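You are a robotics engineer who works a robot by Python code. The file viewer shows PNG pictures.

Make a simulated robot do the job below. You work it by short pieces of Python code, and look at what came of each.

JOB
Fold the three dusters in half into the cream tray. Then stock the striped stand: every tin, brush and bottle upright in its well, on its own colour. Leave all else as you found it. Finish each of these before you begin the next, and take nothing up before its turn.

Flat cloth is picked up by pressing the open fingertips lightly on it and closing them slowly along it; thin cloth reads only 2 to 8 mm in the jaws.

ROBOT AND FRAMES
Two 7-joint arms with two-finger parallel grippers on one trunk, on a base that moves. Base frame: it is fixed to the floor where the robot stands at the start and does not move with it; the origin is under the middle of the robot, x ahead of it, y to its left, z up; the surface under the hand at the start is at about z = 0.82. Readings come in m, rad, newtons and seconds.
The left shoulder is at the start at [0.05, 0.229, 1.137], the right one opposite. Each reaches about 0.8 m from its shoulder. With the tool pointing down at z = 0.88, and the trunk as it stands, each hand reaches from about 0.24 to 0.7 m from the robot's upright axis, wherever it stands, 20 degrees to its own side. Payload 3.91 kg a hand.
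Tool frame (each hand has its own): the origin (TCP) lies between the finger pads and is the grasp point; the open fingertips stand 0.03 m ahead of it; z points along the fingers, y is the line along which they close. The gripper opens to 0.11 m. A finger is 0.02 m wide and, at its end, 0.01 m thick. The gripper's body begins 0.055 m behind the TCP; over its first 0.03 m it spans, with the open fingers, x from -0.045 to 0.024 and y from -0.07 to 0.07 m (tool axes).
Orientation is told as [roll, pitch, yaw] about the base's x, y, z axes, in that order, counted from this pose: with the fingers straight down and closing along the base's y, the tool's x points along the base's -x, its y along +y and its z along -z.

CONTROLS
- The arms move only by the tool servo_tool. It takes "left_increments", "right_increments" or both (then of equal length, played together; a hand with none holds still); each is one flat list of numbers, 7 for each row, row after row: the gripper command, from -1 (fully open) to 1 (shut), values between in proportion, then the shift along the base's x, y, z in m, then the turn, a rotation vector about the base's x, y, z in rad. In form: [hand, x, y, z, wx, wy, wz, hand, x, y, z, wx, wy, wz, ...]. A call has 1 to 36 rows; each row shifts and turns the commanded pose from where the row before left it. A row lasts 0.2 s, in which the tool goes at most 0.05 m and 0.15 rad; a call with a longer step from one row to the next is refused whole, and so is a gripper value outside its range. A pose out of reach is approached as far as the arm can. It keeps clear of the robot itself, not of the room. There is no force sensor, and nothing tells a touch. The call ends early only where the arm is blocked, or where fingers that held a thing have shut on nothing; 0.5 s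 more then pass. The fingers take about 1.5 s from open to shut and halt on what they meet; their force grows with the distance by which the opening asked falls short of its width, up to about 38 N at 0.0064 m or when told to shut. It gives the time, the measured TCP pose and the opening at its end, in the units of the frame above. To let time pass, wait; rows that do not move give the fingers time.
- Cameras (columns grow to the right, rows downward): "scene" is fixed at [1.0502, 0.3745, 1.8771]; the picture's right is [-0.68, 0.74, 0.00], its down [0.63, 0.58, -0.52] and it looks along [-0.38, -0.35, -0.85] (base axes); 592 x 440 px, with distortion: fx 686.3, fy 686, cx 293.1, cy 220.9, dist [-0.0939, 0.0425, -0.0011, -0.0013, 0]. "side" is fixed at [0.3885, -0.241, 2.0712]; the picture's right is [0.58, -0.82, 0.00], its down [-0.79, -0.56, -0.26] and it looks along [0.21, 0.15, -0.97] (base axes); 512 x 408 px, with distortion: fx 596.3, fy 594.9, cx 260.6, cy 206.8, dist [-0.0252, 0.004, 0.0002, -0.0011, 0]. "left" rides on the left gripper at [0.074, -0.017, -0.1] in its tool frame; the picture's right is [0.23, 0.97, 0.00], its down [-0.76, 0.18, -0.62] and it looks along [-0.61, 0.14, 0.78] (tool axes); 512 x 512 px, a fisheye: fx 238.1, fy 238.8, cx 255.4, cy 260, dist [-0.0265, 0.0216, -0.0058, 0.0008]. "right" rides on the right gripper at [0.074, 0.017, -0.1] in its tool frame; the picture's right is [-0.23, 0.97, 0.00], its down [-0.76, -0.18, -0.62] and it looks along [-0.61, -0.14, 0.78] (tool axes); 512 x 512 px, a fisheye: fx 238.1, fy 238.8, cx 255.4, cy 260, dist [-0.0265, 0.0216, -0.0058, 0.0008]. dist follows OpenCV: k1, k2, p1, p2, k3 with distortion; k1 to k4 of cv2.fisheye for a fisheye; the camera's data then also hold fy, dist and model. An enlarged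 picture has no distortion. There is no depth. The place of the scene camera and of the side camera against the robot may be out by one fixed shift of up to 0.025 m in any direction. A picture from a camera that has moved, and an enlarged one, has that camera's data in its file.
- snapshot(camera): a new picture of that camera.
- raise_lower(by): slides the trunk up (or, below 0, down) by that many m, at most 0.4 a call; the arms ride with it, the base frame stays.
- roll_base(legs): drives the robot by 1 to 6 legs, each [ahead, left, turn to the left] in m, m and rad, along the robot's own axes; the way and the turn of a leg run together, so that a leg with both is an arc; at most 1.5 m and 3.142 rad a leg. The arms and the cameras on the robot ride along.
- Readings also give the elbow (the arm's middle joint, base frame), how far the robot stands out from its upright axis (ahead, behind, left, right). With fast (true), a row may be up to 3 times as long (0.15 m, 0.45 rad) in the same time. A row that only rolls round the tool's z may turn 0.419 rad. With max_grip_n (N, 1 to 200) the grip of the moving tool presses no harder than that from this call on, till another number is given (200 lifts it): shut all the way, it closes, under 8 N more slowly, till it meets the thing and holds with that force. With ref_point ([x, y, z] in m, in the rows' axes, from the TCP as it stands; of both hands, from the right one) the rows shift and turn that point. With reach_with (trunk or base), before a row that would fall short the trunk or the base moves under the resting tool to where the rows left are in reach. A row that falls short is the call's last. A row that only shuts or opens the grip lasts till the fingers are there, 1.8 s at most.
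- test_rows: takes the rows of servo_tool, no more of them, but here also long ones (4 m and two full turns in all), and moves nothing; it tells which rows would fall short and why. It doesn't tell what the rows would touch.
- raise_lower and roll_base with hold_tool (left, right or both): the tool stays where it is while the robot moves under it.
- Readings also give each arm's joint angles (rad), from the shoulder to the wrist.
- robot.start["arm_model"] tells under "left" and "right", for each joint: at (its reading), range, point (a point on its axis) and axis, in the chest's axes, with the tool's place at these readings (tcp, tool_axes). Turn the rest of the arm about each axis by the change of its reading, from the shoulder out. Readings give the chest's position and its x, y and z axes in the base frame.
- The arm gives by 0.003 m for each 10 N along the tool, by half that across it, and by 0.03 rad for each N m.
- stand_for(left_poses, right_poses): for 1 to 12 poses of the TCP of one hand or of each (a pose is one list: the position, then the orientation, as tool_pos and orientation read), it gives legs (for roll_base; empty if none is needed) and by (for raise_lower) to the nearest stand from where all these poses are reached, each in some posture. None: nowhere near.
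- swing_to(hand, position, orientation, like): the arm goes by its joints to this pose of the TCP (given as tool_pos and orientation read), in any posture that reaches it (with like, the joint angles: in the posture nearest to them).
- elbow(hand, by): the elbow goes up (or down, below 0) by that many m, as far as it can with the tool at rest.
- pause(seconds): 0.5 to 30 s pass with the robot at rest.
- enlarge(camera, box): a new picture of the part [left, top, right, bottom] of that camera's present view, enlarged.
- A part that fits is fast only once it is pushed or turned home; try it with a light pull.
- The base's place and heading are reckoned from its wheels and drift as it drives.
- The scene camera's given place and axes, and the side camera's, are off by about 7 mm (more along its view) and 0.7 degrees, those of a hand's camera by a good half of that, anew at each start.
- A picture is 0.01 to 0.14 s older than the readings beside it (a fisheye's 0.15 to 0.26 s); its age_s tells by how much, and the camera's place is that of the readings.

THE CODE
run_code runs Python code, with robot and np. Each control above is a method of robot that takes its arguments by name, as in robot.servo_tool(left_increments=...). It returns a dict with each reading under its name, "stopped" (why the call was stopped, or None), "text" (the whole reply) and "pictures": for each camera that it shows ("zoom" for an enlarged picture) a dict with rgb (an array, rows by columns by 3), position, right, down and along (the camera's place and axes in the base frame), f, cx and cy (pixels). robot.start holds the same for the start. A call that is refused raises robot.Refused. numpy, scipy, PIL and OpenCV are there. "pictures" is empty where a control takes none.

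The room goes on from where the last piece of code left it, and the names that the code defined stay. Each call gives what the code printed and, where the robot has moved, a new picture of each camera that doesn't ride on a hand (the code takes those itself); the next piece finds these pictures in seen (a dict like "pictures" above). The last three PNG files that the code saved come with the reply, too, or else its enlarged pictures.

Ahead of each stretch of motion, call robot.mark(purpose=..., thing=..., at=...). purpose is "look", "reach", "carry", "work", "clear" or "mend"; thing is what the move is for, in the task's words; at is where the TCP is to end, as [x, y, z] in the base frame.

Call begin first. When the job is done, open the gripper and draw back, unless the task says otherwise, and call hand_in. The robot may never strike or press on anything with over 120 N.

Request:
begin()

```text
The code runs in /workdir/runs/start0.
time_s: 0.0
left_tool_pos: [0.5054, 0.2031, 1.0535]
left_orientation: [0.004, 0.007, -0.005]
left_grip_width: 0.1102
left_joint angles: [1.913, 0.682, -1.738, 1.52, -1.306, 1.644, -2.321]
left_elbow: [0.289, 0.4091, 1.2191]
right_tool_pos: [0.4855, -0.2172, 1.0034]
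right_orientation: [0.007, 0.004, -0.004]
right_grip_width: 0.1102
right_joint angles: [1.63, 0.791, -1.475, 1.667, -1.51, 1.7, -2.255]
right_elbow: [0.282, -0.4349, 1.1531]
trunk travel left (down, up): [-0.357, 0.146]
robot x, y, heading: [-0.0015, -0.0019, 0.007]
stands out: [0.56, 0.3, 0.48, 0.5]
chest position: [-0.0001, 0.0001, 1.137]
chest axes: [[1.0, 0.0, 0.0], [0.0, 1.0, 0.0], [0.0, 0.0, 1.0]]
at 0 s; pictures: scene, side
```

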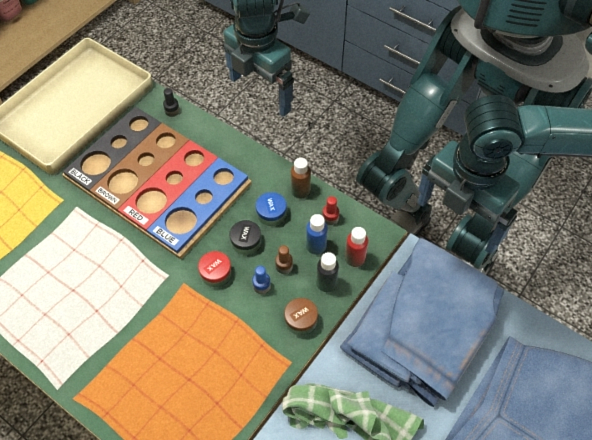

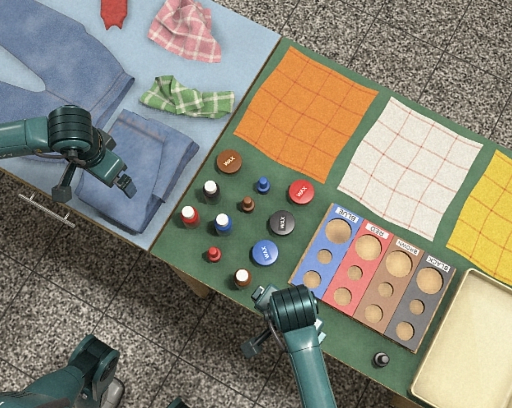

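```python
import numpy as np, cv2
from PIL import Image
print(robot.start.keys())
for k,v in robot.start.items():
    if k not in('pictures','text'): print(k,v)
P=robot.start['pictures']
for k,v in P.items():
    print(k,{a:b for a,b in v.items() if a!='rgb'})
l=robot.snapshot(camera='left'); r=robot.snapshot(camera='right')
print(l['text'])
print({a:b for a,b in l['pictures']['left'].items() if a!='rgb'})
Image.fromarray(l['pictures']['left']['rgb']).resize((1024,1024),Image.LANCZOS).save('l.png')
Image.fromarray(r['pictures']['right']['rgb']).resize((1024,1024),Image.LANCZOS).save('r.png')
```

```text
dict_keys(['stopped', 'text', 'time_s', 'left_tool_pos', 'left_orientation', 'left_grip_width', 'left_joint angles', 'left_elbow', 'right_tool_pos', 'right_orientation', 'right_grip_width', 'right_joint angles', 'right_elbow', 'trunk travel left (down, up)', 'robot x, y, heading', 'stands out', 'chest position', 'chest axes', 'pictures', 'arm_model'])
stopped None
time_s 0.0
left_tool_pos [0.5054, 0.2031, 1.0535]
left_orientation [0.004, 0.007, -0.005]
left_grip_width 0.1102
left_joint angles [1.913, 0.682, -1.738, 1.52, -1.306, 1.644, -2.321]
left_elbow [0.289, 0.4091, 1.2191]
right_tool_pos [0.4855, -0.2172, 1.0034]
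right_orientation [0.007, 0.004, -0.004]
right_grip_width 0.1102
right_joint angles [1.63, 0.791, -1.475, 1.667, -1.51, 1.7, -2.255]
right_elbow [0.282, -0.4349, 1.1531]
trunk travel left (down, up) [-0.357, 0.146]
robot x, y, heading [-0.0015, -0.0019, 0.007]
stands out [0.56, 0.3, 0.48, 0.5]
chest position [-0.0001, 0.0001, 1.137]
chest axes [[1.0, 0.0, 0.0], [0.0, 1.0, 0.0], [0.0, 0.0, 1.0]]
arm_model {'left': {'at': [1.91323, 0.68225, -1.73748, 1.52088, -1.3062, 1.6434, -2.32111], 'range': [[-1.15192, 2.96706], [-0.40143, 2.56563], [-2.56563, 2.56563], [0.03491, 2.51327], [-2.86234, 2.86234], [-2.00713, 2.00713], [-3.00197, 3.00197]], 'point': [[0.05, 0.1646, 0.0], [0.05, 0.229, 0.0], [0.118, 0.2876, 0.0242], [0.2895, 0.4091, 0.0818], [0.3684, 0.3521, 0.0932], [0.5066, 0.2026, 0.1066], [0.5062, 0.2028, 0.0516]], 'axis': [[0.0, -1.0, 0.0], [-0.3357, 0.0, 0.942], [-0.7311, -0.6305, -0.2606], [0.2325, 0.1288, -0.964], [-0.6771, 0.733, -0.0653], [0.7347, 0.6783, -0.0035], [0.0075, -0.003, 1.0]], 'slides': [False, False, False, False, False, False, False], 'tcp': [0.5051, 0.2032, -0.0834], 'tool_axes': [[-1.0, 0.0048, 0.0075], [0.0048, 1.0, 0.003], [-0.0075, 0.003, -1.0]]}, 'right': {'at': [1.62961, 0.78976, -1.47515, 1.66661, -1.50954, 1.70047, -2.25479], 'range': [[-1.15192, 2.96706], [-0.40143, 2.56563], [-2.56563, 2.56563], [0.03491, 2.51327], [-2.86234, 2.86234], [-2.00713, 2.00713], [-3.00197, 3.00197]], 'point': [[0.05, -0.1646, 0.0], [0.05, -0.229, 0.0], [0.1154, -0.295, 0.0038], [0.2819, -0.4351, 0.0156], [0.3576, -0.3745, 0.0294], [0.4861, -0.2183, 0.0563], [0.4859, -0.2179, 0.0013]], 'axis': [[0.0, -1.0, 0.0], [0.0588, 0.0, -0.9983], [0.7028, -0.7102, 0.0414], [-0.1262, -0.0672, 0.9897], [0.6296, 0.7656, 0.1323], [-0.7729, 0.6345, 0.0063], [-0.003, 0.0063, -1.0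]], 'slides': [False, False, False, False, False, False, False], 'tcp': [0.4855, -0.2171, -0.1337], 'tool_axes': [[-1.0, 0.0034, 0.0031], [0.0034, 1.0, 0.0063], [-0.003, 0.0063, -1.0]]}}
scene {'position': array([1.0502, 0.3745, 1.8771]), 'right': array([-0.6778,  0.7352,  0.    ]), 'down': array([ 0.6272,  0.5782, -0.5218]), 'along': array([-0.3836, -0.3537, -0.8531]), 'f': 686.3, 'cx': 293.1, 'cy': 220.9, 'fy': 686.0, 'dist': array([-0.0939,  0.0425, -0.0011, -0.0013,  0.    ]), 'model': 'radial', 'age_s': 0.105}
right {'position': array([ 0.4126, -0.2   ,  1.104 ]), 'right': array([0.2303, 0.973 , 0.005 ]), 'down': array([ 0.763 , -0.1838,  0.6197]), 'along': array([ 0.604 , -0.1389, -0.7848]), 'f': 238.1, 'cx': 255.4, 'cy': 260.0, 'fy': 238.8, 'dist': array([-0.0265,  0.0216, -0.0058,  0.0008]), 'model': 'fisheye', 'age_s': 0.176}
left {'position': array([0.4322, 0.1871, 1.1539]), 'right': array([-0.2228,  0.9748,  0.0044]), 'down': array([0.7671, 0.1725, 0.6179]), 'along': array([ 0.6016,  0.141 , -0.7863]), 'f': 238.1, 'cx': 255.4, 'cy': 260.0, 'fy': 238.8, 'dist': array([-0.0265,  0.0216, -0.0058,  0.0008]), 'model': 'fisheye', 'age_s': 0.215}
side {'position': array([ 0.3885, -0.241 ,  2.0712]), 'right': array([ 0.5771, -0.8167,  0.    ]), 'down': array([-0.7892, -0.5577, -0.2569]), 'along': array([ 0.2098,  0.1483, -0.9664]), 'f': 596.3, 'cx': 260.6, 'cy': 206.8, 'fy': 594.9, 'dist': array([-0.0252,  0.004 ,  0.0002, -0.0011,  0.    ]), 'model': 'radial', 'age_s': 0.102}
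taken
{'position': array([0.4322, 0.1871, 1.1539]), 'right': array([-0.2228,  0.9748,  0.0044]), 'down': array([0.7671, 0.1725, 0.6179]), 'along': array([ 0.6016,  0.141 , -0.7863]), 'f': 238.1, 'cx': 255.4, 'cy': 260.0, 'fy': 238.8, 'dist': array([-0.0265,  0.0216, -0.0058,  0.0008]), 'model': 'fisheye', 'age_s': 0.215}
at 0 s; pictures: l.png, r.png
```

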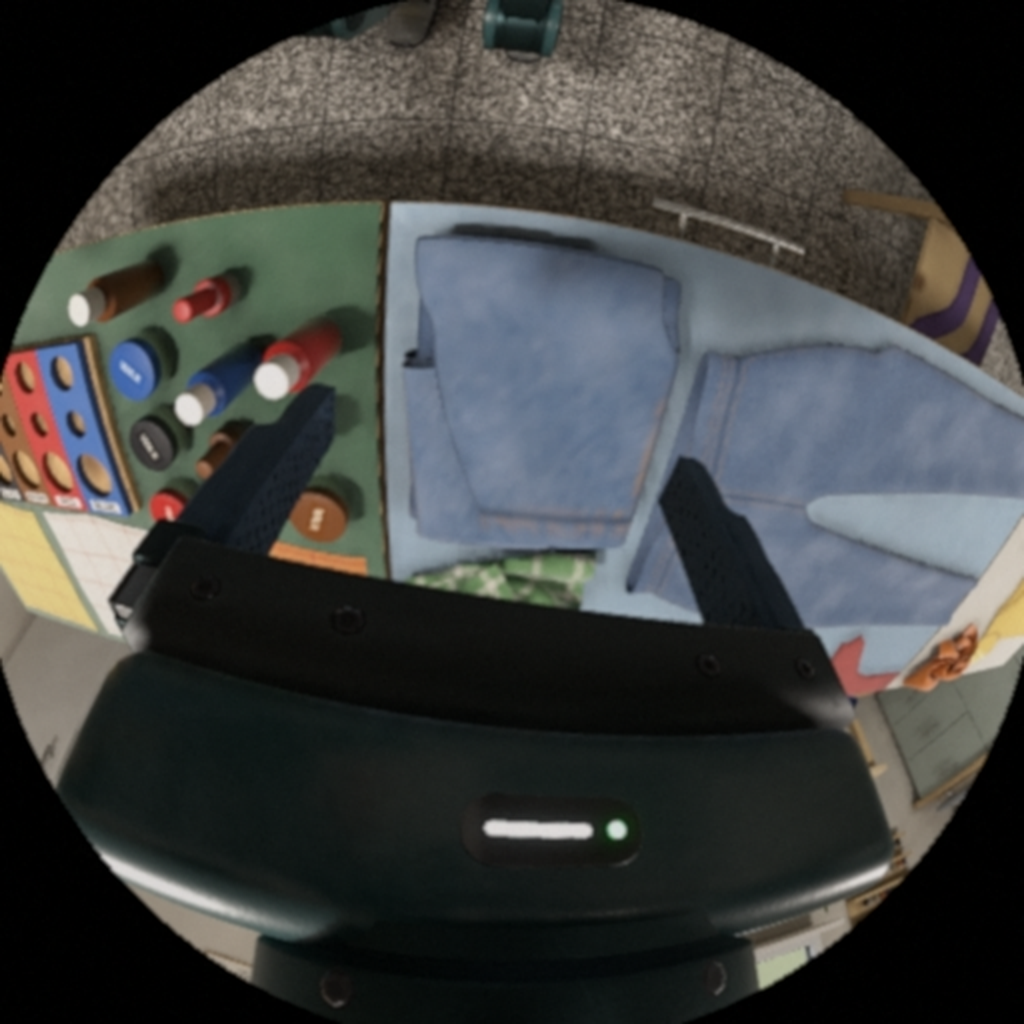

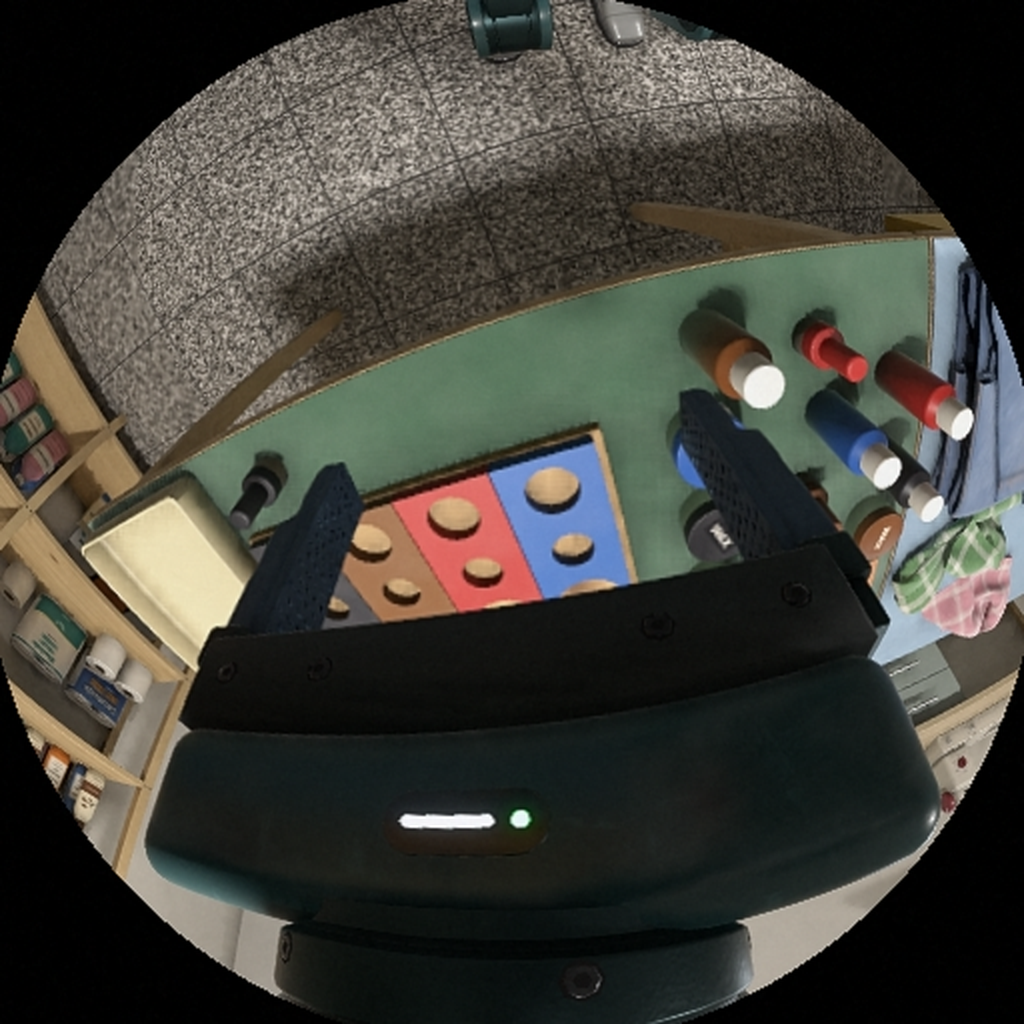

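```python
def proj(c,X):
    X=np.asarray(X,float); sh=X.shape[:-1]; X=X.reshape(-1,3)-c['position']
    x=X@c['right']; y=X@c['down']; z=X@c['along']
    fy=c.get('fy',c['f']); m=c.get('model'); d=c.get('dist')
    if m=='fisheye':
        r=np.hypot(x,y); th=np.arctan2(r,z)
        td=th*(1+d[0]*th**2+d[1]*th**4+d[2]*th**6+d[3]*th**8)
        u=x/(r+1e-12)*td; v=y/(r+1e-12)*td
    else:
        u=x/z; v=y/z
        if d is not None and m=='radial':
            r2=u*u+v*v; k=1+d[0]*r2+d[1]*r2**2+d[4]*r2**3
            u,v=u*k+2*d[2]*u*v+d[3]*(r2+2*u*u), v*k+d[2]*(r2+2*v*v)+2*d[3]*u*v
    return np.stack([u*c['f']+c['cx'],v*fy+c['cy']],-1).reshape(sh+(2,))
def ray(c,uv):
    fy=c.get('fy',c['f']); m=c.get('model'); d=c.get('dist')
    K=np.array([[c['f'],0,c['cx']],[0,fy,c['cy']],[0,0,1.]])
    u=(uv[0]-c['cx'])/c['f']; v=(uv[1]-c['cy'])/fy
    if m=='fisheye':
        td=np.hypot(u,v); th=td
        for i in range(30): th=td/(1+d[0]*th**2+d[1]*th**4+d[2]*th**6+d[3]*th**8)
        q=np.array([u/(td+1e-12)*np.sin(th),v/(td+1e-12)*np.sin(th),np.cos(th)])
    elif m=='radial' and d is not None:
        p=cv2.undistortPoints(np.array([[uv]],float),K,np.array(d,float))[0,0]; q=np.array([p[0],p[1],1])
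    else: q=np.array([u,v,1])
    w=q[0]*c['right']+q[1]*c['down']+q[2]*c['along']
    return w/np.linalg.norm(w)
def hit(c,uv,z):
    w=ray(c,uv); return c['position']+w*(z-c['position'][2])/w[2]
def tri(obs):
    A=np.zeros((3,3)); b=np.zeros(3)
    for c,uv in obs:
        w=ray(c,uv); M=np.eye(3)-np.outer(w,w); A+=M; b+=M@c['position']
    X=np.linalg.solve(A,b)
    return X,[float(np.linalg.norm(np.cross(X-c['position'],ray(c,uv)))) for c,uv in obs]
def ortho(c,z,xr,yr,s=1000,grid=0.05,name=None):
    # image: up = +x, left = +y
    xs=np.arange(xr[1],xr[0],-1/s); ys=np.arange(yr[1],yr[0],-1/s)
    X,Y=np.meshgrid(xs,ys,indexing='ij')
    uv=proj(c,np.stack([X,Y,np.full_like(X,z)],-1)).astype(np.float32)
    im=cv2.remap(np.ascontiguousarray(c['rgb']),uv[...,0],uv[...,1],cv2.INTER_CUBIC)
    if grid:
        ov=im.copy()
        for g in np.arange(np.ceil(xr[0]/grid-1e-6)*grid,xr[1],grid):
            r=int(round((xr[1]-g)*s)); cv2.line(ov,(0,r),(im.shape[1],r),(255,255,255),1)
        for g in np.arange(np.ceil(yr[0]/grid-1e-6)*grid,yr[1],grid):
            r=int(round((yr[1]-g)*s)); cv2.line(ov,(r,0),(r,im.shape[0]),(255,255,255),1)
        im=cv2.addWeighted(im,0.75,ov,0.25,0)
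        for g in np.arange(np.ceil(xr[0]/grid-1e-6)*grid,xr[1],grid):
            r=int(round((xr[1]-g)*s)); cv2.putText(im,'%.2f'%g,(0,r+4),0,0.4,(0,255,255),1)
        for g in np.arange(np.ceil(yr[0]/grid-1e-6)*grid,yr[1],grid):
            r=int(round((yr[1]-g)*s)); cv2.putText(im,'%.2f'%g,(r-18,12),0,0.4,(0,255,255),1)
    if name: Image.fromarray(im).save(name)
    return im
S0=dict(P); S0['left']=l['pictures']['left']; S0['right']=r['pictures']['right']
ortho(P['scene'],0.82,(0.3,1.1),(-0.95,0.15),1100,name='a.png')
ortho(P['side'],0.82,(0.3,1.1),(-0.95,0.15),1100,name='b.png')
ortho(S0['right'],0.82,(0.3,1.1),(-0.95,0.15),1100,name='c.png');
```

```text
at 0 s; pictures: a.png, b.png, c.png
```

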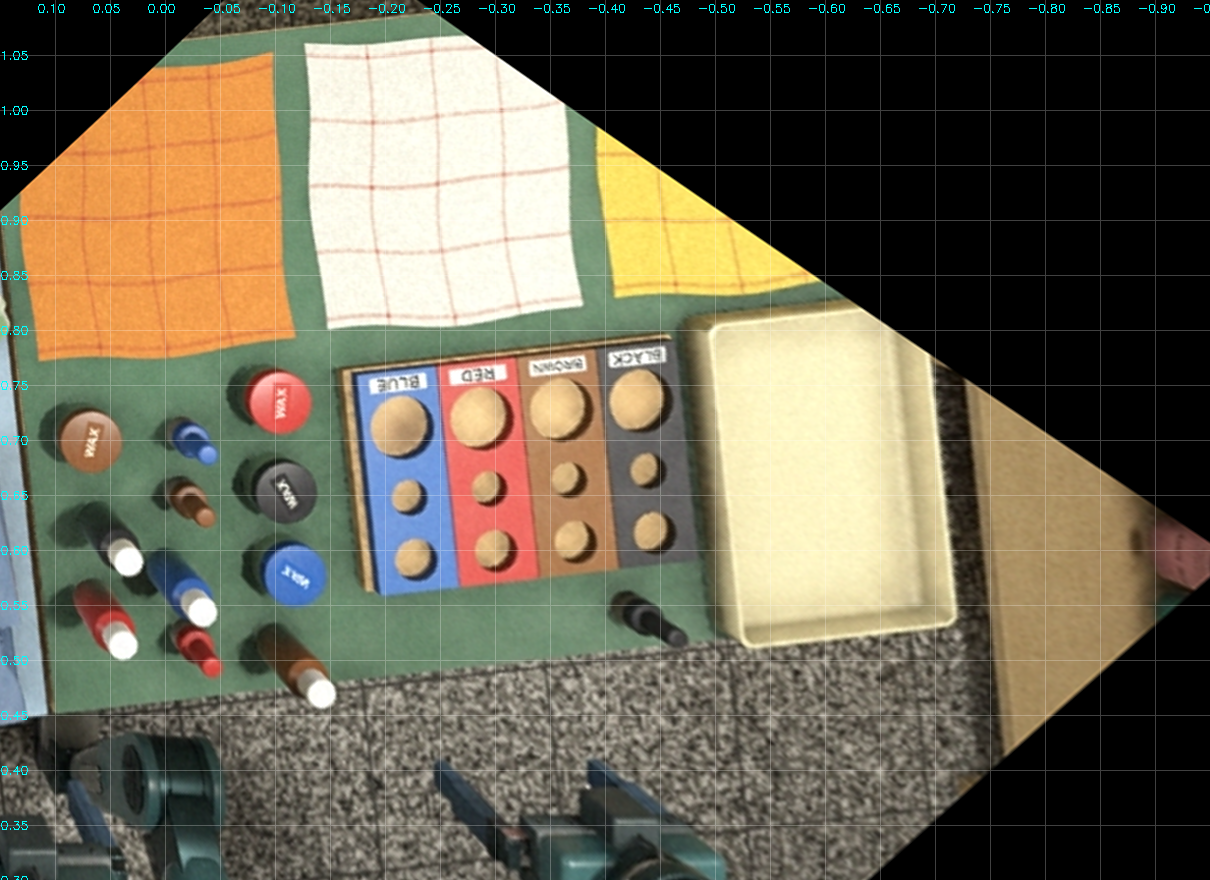

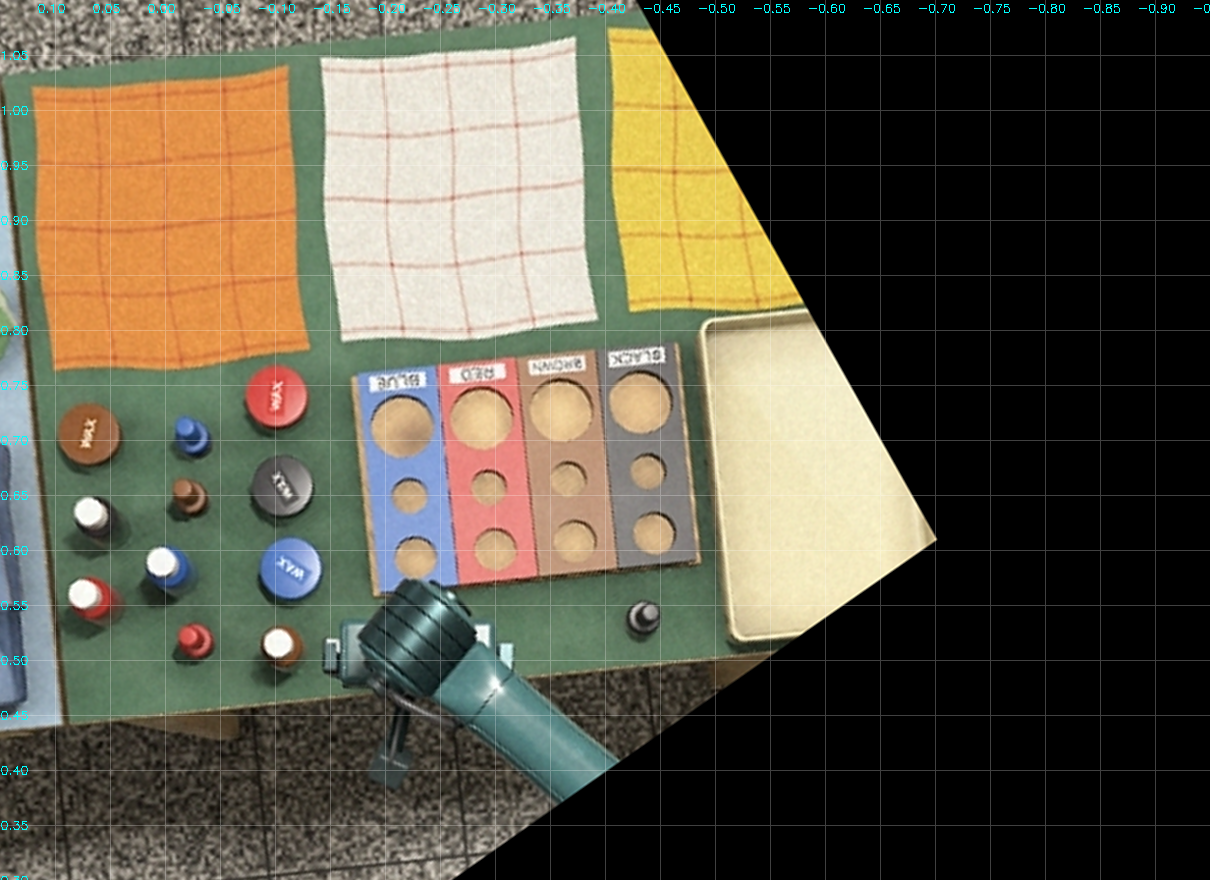

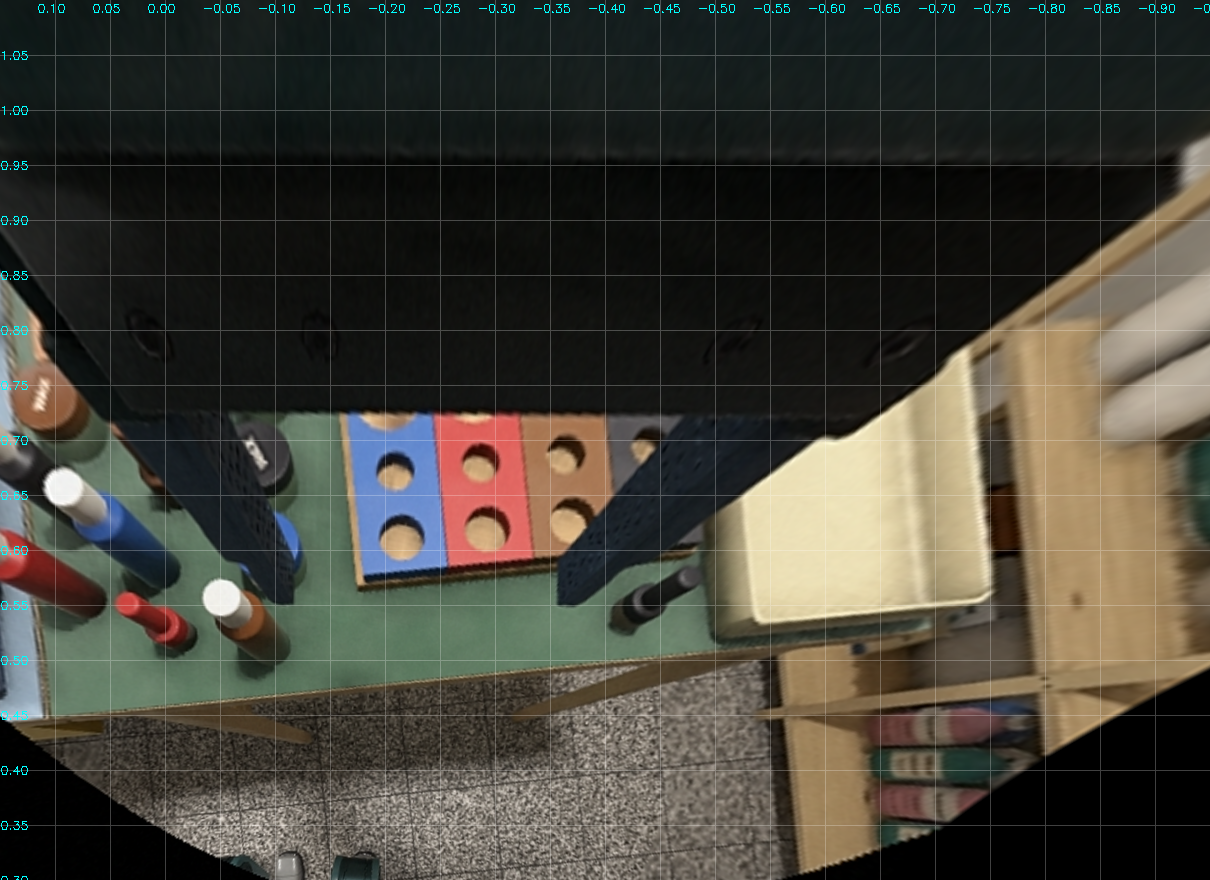

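```python
def zoom(cam,box,name=None):
    z=robot.enlarge(camera=cam,box=box)['pictures']['zoom']
    if name: Image.fromarray(z['rgb']).save(name)
    return z
Z1=zoom('scene',[180,140,390,350],'a.png')
Z2=zoom('scene',[0,30,260,260],'b.png')
Z3=zoom('scene',[330,0,592,280],'c.png')
print({a:b for a,b in Z1.items() if a!='rgb'},Z1['rgb'].shape)
```

```text
{'position': array([1.0502, 0.3745, 1.8771]), 'right': array([-0.6778,  0.7352,  0.    ]), 'down': array([ 0.6272,  0.5782, -0.5218]), 'along': array([-0.3836, -0.3537, -0.8531]), 'f': 1443.6, 'cx': 313.0, 'cy': 170.6, 'age_s': 0.105} (444, 592, 3)
at 0 s; pictures: a.png, b.png, c.png
```

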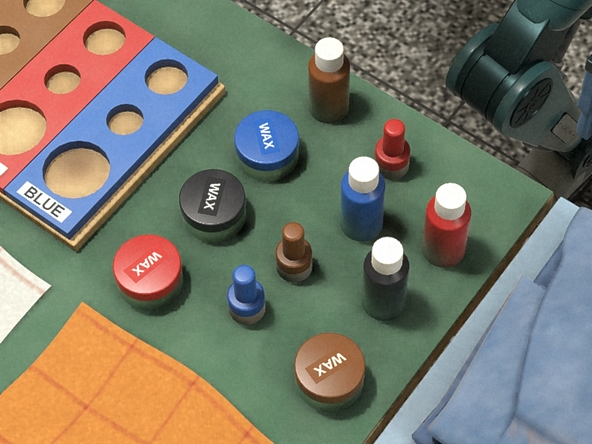

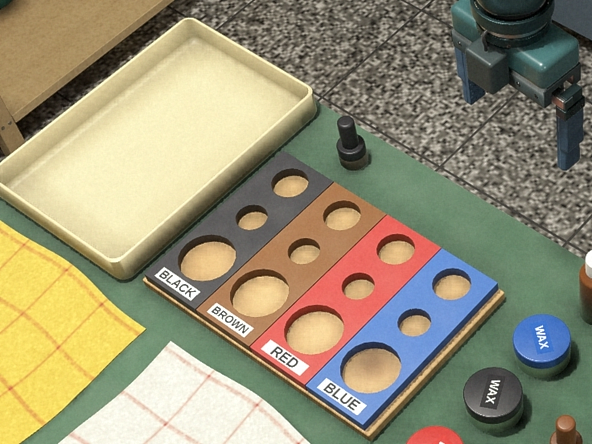

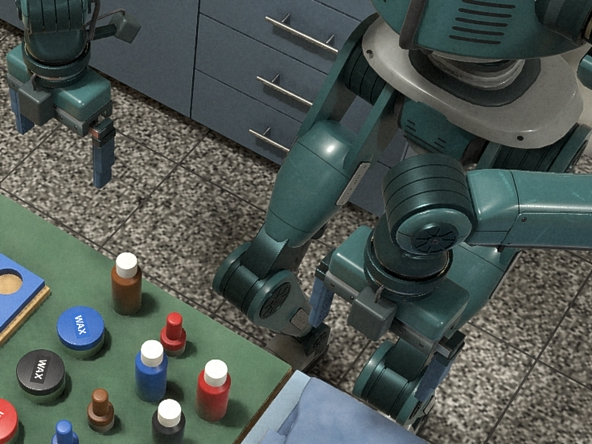

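```python
R0=S0['right']; L0=S0['left']; SC=P['scene']; SD=P['side']
print('leg feet',hit(R0,(320,105),0),hit(R0,(167,157),0))
print('leg1 via side', tri([(R0,(400,118)),(SD,(200,292))]))
Zs=zoom('side',[0,250,260,408],'a.png')
Zr=zoom('right',[200,0,512,160],'b.png')
Zl=zoom('left',[120,0,512,160],'c.png')
for x in (0.8,0.9,0.95,1.04):
    print(x,robot.stand_for(left_poses=[[x,0.1,0.85,0,0,0]],right_poses=[[x,-0.1,0.85,0,0,0]]))
```

```text
leg feet [0.47820132 0.08505666 0.        ] [ 0.54843103 -0.66443711  0.        ]
leg1 via side (array([ 0.43759355, -0.06375843,  0.8909421 ]), [0.0044012012785392554, 0.0044012012785392554])
0.8 {'stopped': None, 'text': 'legs: [[0.3, -0.225, 0.0], [0.0, 0.0, 0.262]]\nby: -0.1', 'legs': [[0.3, -0.225, 0.0], [0.0, 0.0, 0.262]], 'by': -0.1, 'pictures': {}}
0.9 {'stopped': None, 'text': 'legs: None\nby: None', 'legs': None, 'by': None, 'pictures': {}}
0.95 {'stopped': None, 'text': 'legs: None\nby: None', 'legs': None, 'by': None, 'pictures': {}}
1.04 {'stopped': None, 'text': 'legs: None\nby: None', 'legs': None, 'by': None, 'pictures': {}}
at 0 s; pictures: scene, side, a.png, b.png, c.png
```

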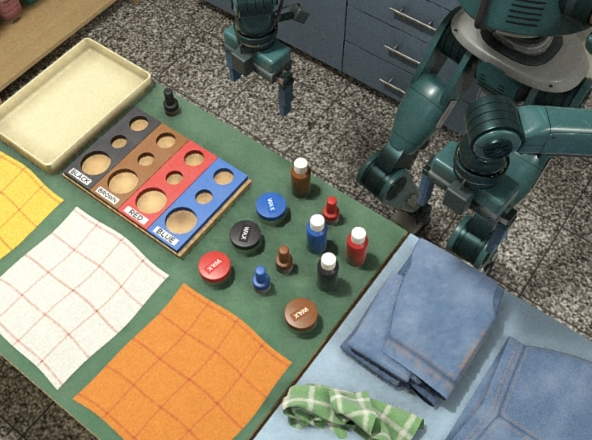

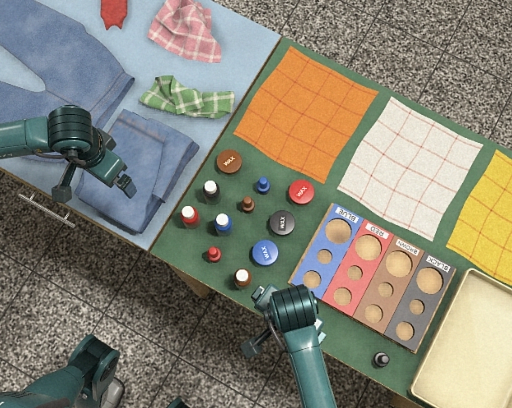

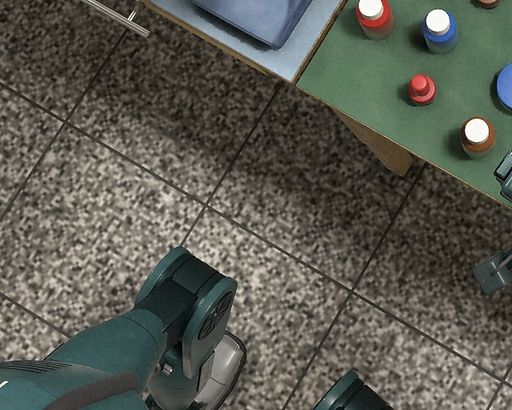

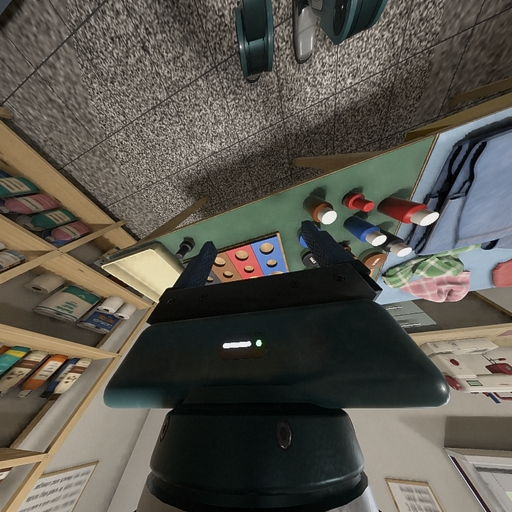

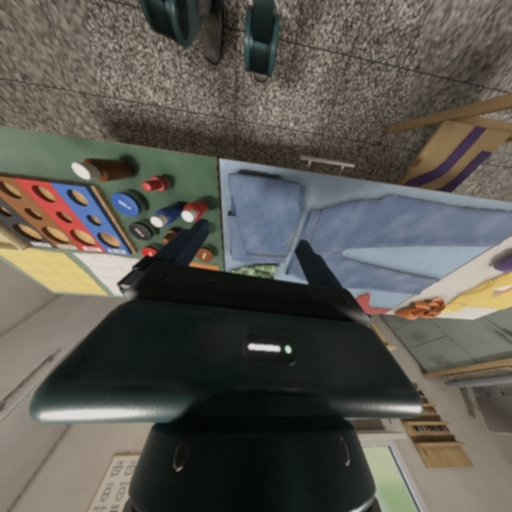

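```python
from scipy.spatial.transform import Rotation as Rot
from scipy.optimize import least_squares
AM=robot.start['arm_model']
D0=np.diag([-1.,1,-1])
def ori2R(o): return Rot.from_euler('xyz',o).as_matrix()@D0
def R2ori(R): return Rot.from_matrix(R@D0.T).as_euler('xyz')
def fk(h,q):
    m=AM[h]; R=np.eye(3); t=np.zeros(3); pts=[]
    for i in range(7):
        a=np.array(m['axis'][i]); a/=np.linalg.norm(a); p=np.array(m['point'][i])
        pts.append(R@p+t)
        Ri=Rot.from_rotvec(a*(q[i]-m['at'][i])).as_matrix()
        t=R@(p-Ri@p)+t; R=R@Ri
    return R@np.array(m['tcp'])+t, R@np.array(m['tool_axes']).T, np.array(pts)
print(fk('left',AM['left']['at'])[1], ori2R(robot.start['left_orientation']))
print('trestle foot',hit(SD,(205,297),0))
# knees
print('left knee',tri([(SD,(100,345)),(L0,(261,24))]))
print('right knee',tri([(SC,(372,180)),(R0,(255,24))]))
for (x,y) in [(0.8,-0.27),(0.85,-0.27),(0.9,-0.27),(0.93,-0.27),(0.96,-0.27),(0.83,-0.53),(0.9,-0.53),(0.95,-0.53),(0.83,0),(0.86,0)]:
    print(x,y,robot.stand_for(left_poses=[[x,y+0.1,0.85,0,0,0]],right_poses=[[x,y-0.1,0.85,0,0,0]])['text'].replace('\n',' '))
```

```text
[[-1.      0.0048 -0.0075]
 [ 0.0048  1.      0.003 ]
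 [ 0.0075  0.003  -1.    ]] [[-0.999963    0.00502794 -0.0069798 ]
 [ 0.00499986  0.99997936  0.00403494]
 [ 0.00699994  0.00399989 -0.9999675 ]]
trestle foot [0.46320744 0.04713343 0.        ]
left knee (array([0.17698009, 0.14751862, 0.40493426]), [0.0011575067143929157, 0.0011575067143927585])
right knee (array([ 0.19914695, -0.14621499,  0.47034209]), [0.0031902381628311593, 0.00319023816283123])
0.8 -0.27 legs: [[0.3, -0.225, 0.0]] by: 0.0
0.85 -0.27 legs: [[0.3, -0.225, 0.0]] by: -0.1
0.9 -0.27 legs: [[0.3, -0.225, 0.0]] by: -0.1
0.93 -0.27 legs: None by: None
0.96 -0.27 legs: None by: None
0.83 -0.53 legs: [[0.3, -0.45, 0.0]] by: -0.1
0.9 -0.53 legs: [[0.825, -0.9, 0.0], [0.0, 0.0, 1.047]] by: 0.0
0.95 -0.53 legs: [[0.825, -0.9, 0.0], [0.0, 0.0, 0.524]] by: 0.0
0.83 0 legs: [[0.3, -0.225, 0.0], [0.0, 0.0, 0.262]] by: -0.1
0.86 0 legs: [[0.3, -0.225, 0.0], [0.0, 0.0, 0.262]] by: -0.1
at 0 s; pictures: scene, side
```

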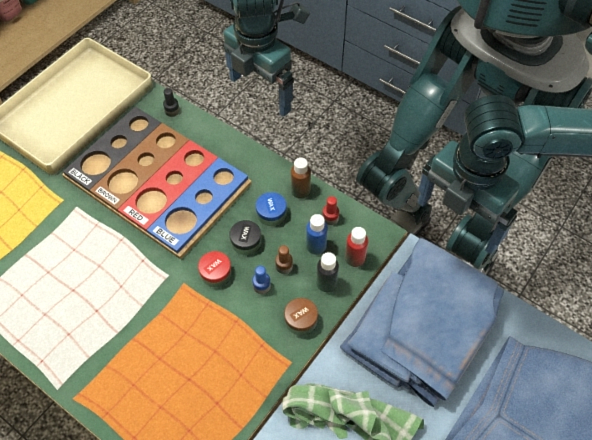

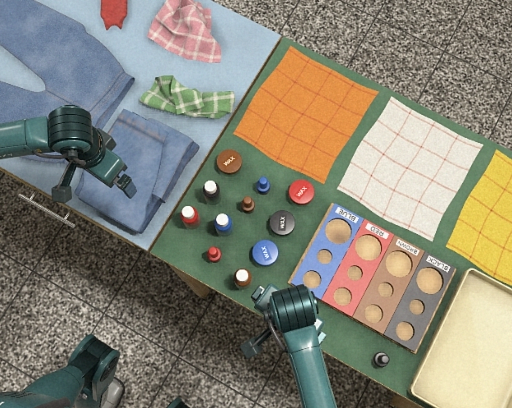

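```python
def persp(c,along,up,fov=90,n=900,name=None):
    along=np.array(along,float); along/=np.linalg.norm(along)
    rt=np.cross(along,up); rt/=np.linalg.norm(rt); dn=np.cross(along,rt)
    f=n/2/np.tan(np.radians(fov/2))
    u,v=np.meshgrid(np.arange(n)-n/2,np.arange(n)-n/2)
    X=c['position']+along+u[...,None]/f*rt+v[...,None]/f*dn
    uv=proj(c,X).astype(np.float32)
    im=cv2.remap(np.ascontiguousarray(c['rgb']),uv[...,0],uv[...,1],cv2.INTER_CUBIC)
    if name: Image.fromarray(im).save(name)
    return dict(rgb=im,position=c['position'],right=rt,down=dn,along=along,f=f,cx=n/2,cy=n/2)
ortho(R0,0.0,(-0.6,2.0),(-2.2,0.6),380,grid=0.2,name='a.png')
ortho(SC,0.0,(-1.2,1.4),(-2.2,0.6),380,grid=0.2,name='b.png')
persp(R0,[0.3,-1,-0.6],[0,0,1],90,name='c.png');
```

```text
at 0 s; pictures: a.png, b.png, c.png
```

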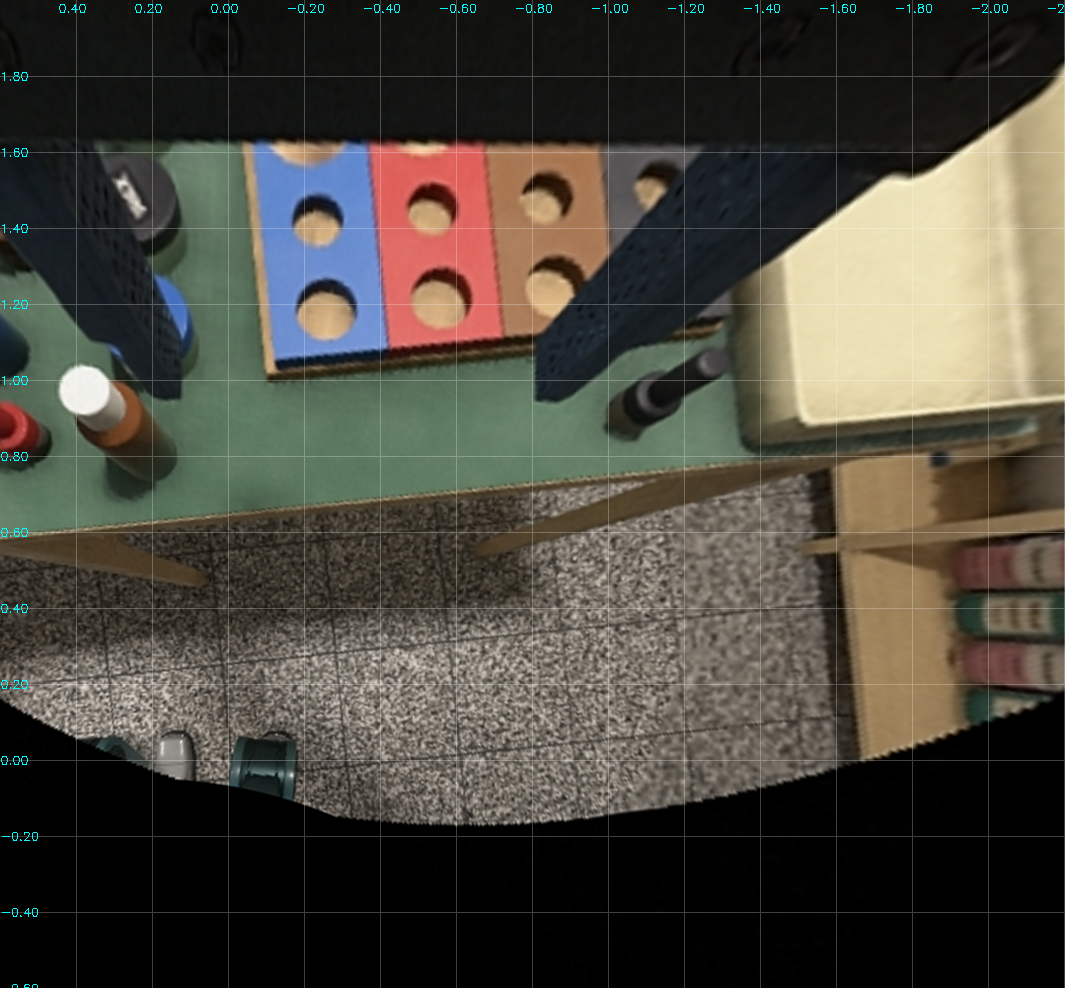

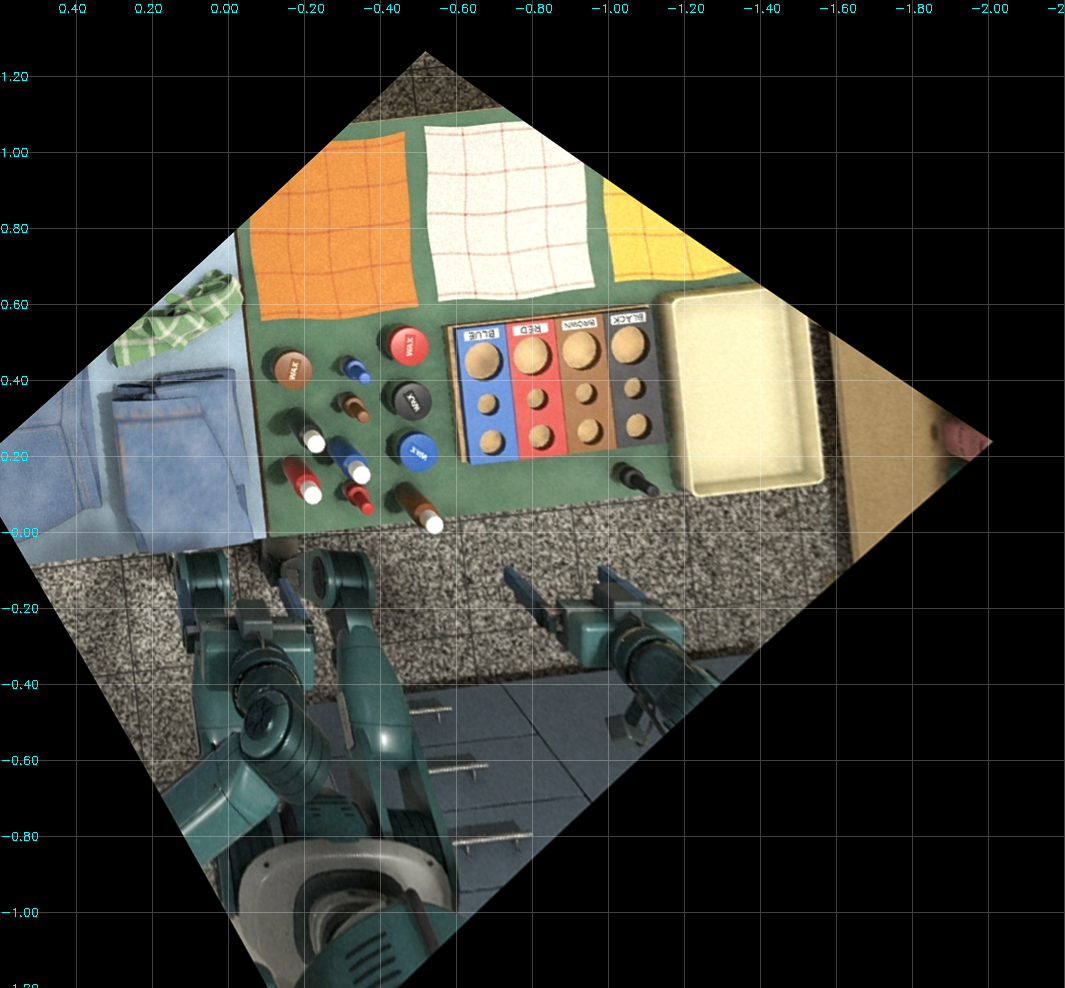

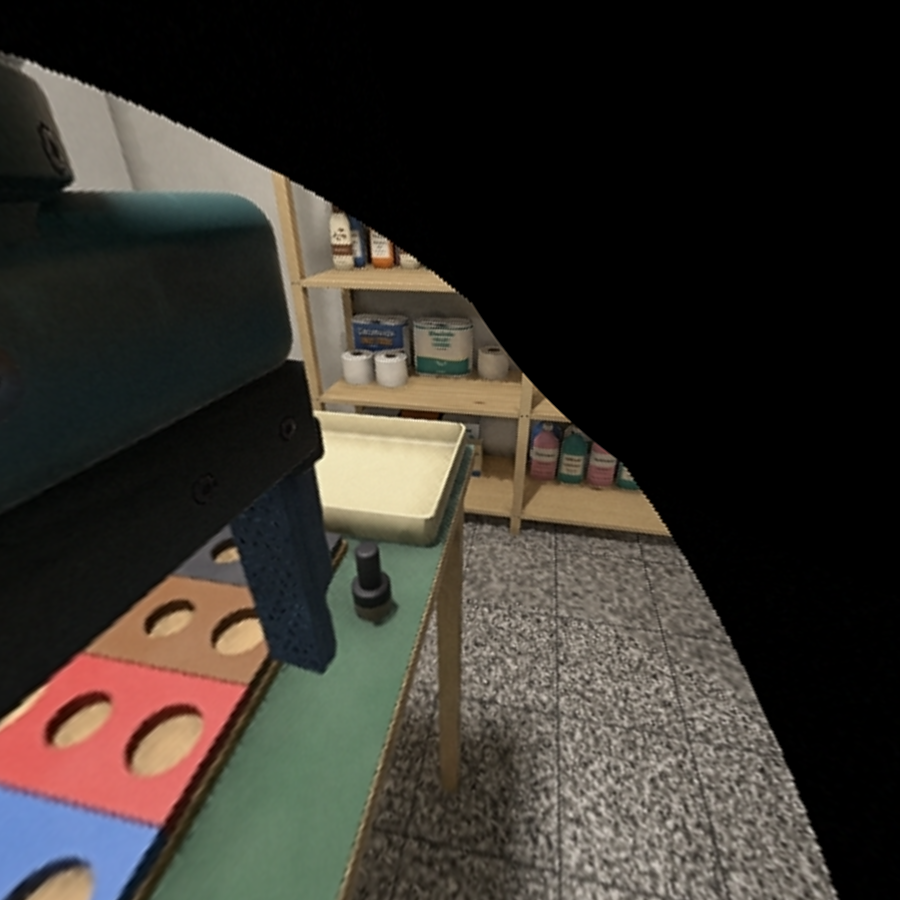

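```python
def tiles(cam,nx=4,ny=4,box=None):
    W,H={'scene':(592,440),'side':(512,408)}.get(cam,(512,512))
    if box is None: box=[0,0,W,H]
    out=[]
    w=(box[2]-box[0])/nx; h=(box[3]-box[1])/ny
    for i in range(nx):
        for j in range(ny):
            b=[max(0,box[0]+i*w-6),max(0,box[1]+j*h-6),min(W,box[0]+(i+1)*w+6),min(H,box[1]+(j+1)*h+6)]
            out.append(robot.enlarge(camera=cam,box=[int(v) for v in b])['pictures']['zoom'])
    return out
def addgrid(im,xr,yr,s,grid,al=0.25):
    ov=im.copy()
    gx=np.arange(np.ceil(xr[0]/grid-1e-6)*grid,xr[1],grid); gy=np.arange(np.ceil(yr[0]/grid-1e-6)*grid,yr[1],grid)
    for g in gx: r=int(round((xr[1]-g)*s)); cv2.line(ov,(0,r),(im.shape[1],r),(255,255,255),1)
    for g in gy: r=int(round((yr[1]-g)*s)); cv2.line(ov,(r,0),(r,im.shape[0]),(255,255,255),1)
    im=cv2.addWeighted(im,1-al,ov,al,0)
    for g in gx: r=int(round((xr[1]-g)*s)); cv2.putText(im,'%.2f'%g,(0,r+4),0,0.4,(0,255,255),1)
    for g in gy: r=int(round((yr[1]-g)*s)); cv2.putText(im,'%.2f'%g,(r-18,12),0,0.4,(0,255,255),1)
    return im
def mosaic(T,z,xr,yr,s=1500,grid=0.05,name=None):
    xs=xr[1]-np.arange(int(round((xr[1]-xr[0])*s)))/s; ys=yr[1]-np.arange(int(round((yr[1]-yr[0])*s)))/s
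    X,Y=np.meshgrid(xs,ys,indexing='ij'); G=np.stack([X,Y,np.full_like(X,z)],-1)
    im=np.zeros(X.shape+(3,),np.uint8); best=np.zeros(X.shape)
    for c in T:
        uv=proj(c,G).astype(np.float32); H,W=c['rgb'].shape[:2]
        m=np.minimum(np.minimum(uv[...,0],W-1-uv[...,0]),np.minimum(uv[...,1],H-1-uv[...,1]))
        k=m>best
        if k.any():
            t=cv2.remap(np.ascontiguousarray(c['rgb']),uv[...,0],uv[...,1],cv2.INTER_CUBIC); im[k]=t[k]; best[k]=m[k]
    if grid: im=addgrid(im,xr,yr,s,grid)
    if name: Image.fromarray(im).save(name)
    return im
TSC=tiles('scene'); TSD=tiles('side')
mosaic(TSC,0.82,(0.42,1.12),(-0.75,0.17),1500,name='a.png')
mosaic(TSD,0.82,(0.42,1.12),(-0.75,0.17),1500,name='b.png')
zoom('side',[220,265,340,375],'c.png');
```

```text
at 0 s; pictures: a.png, b.png, c.png
```

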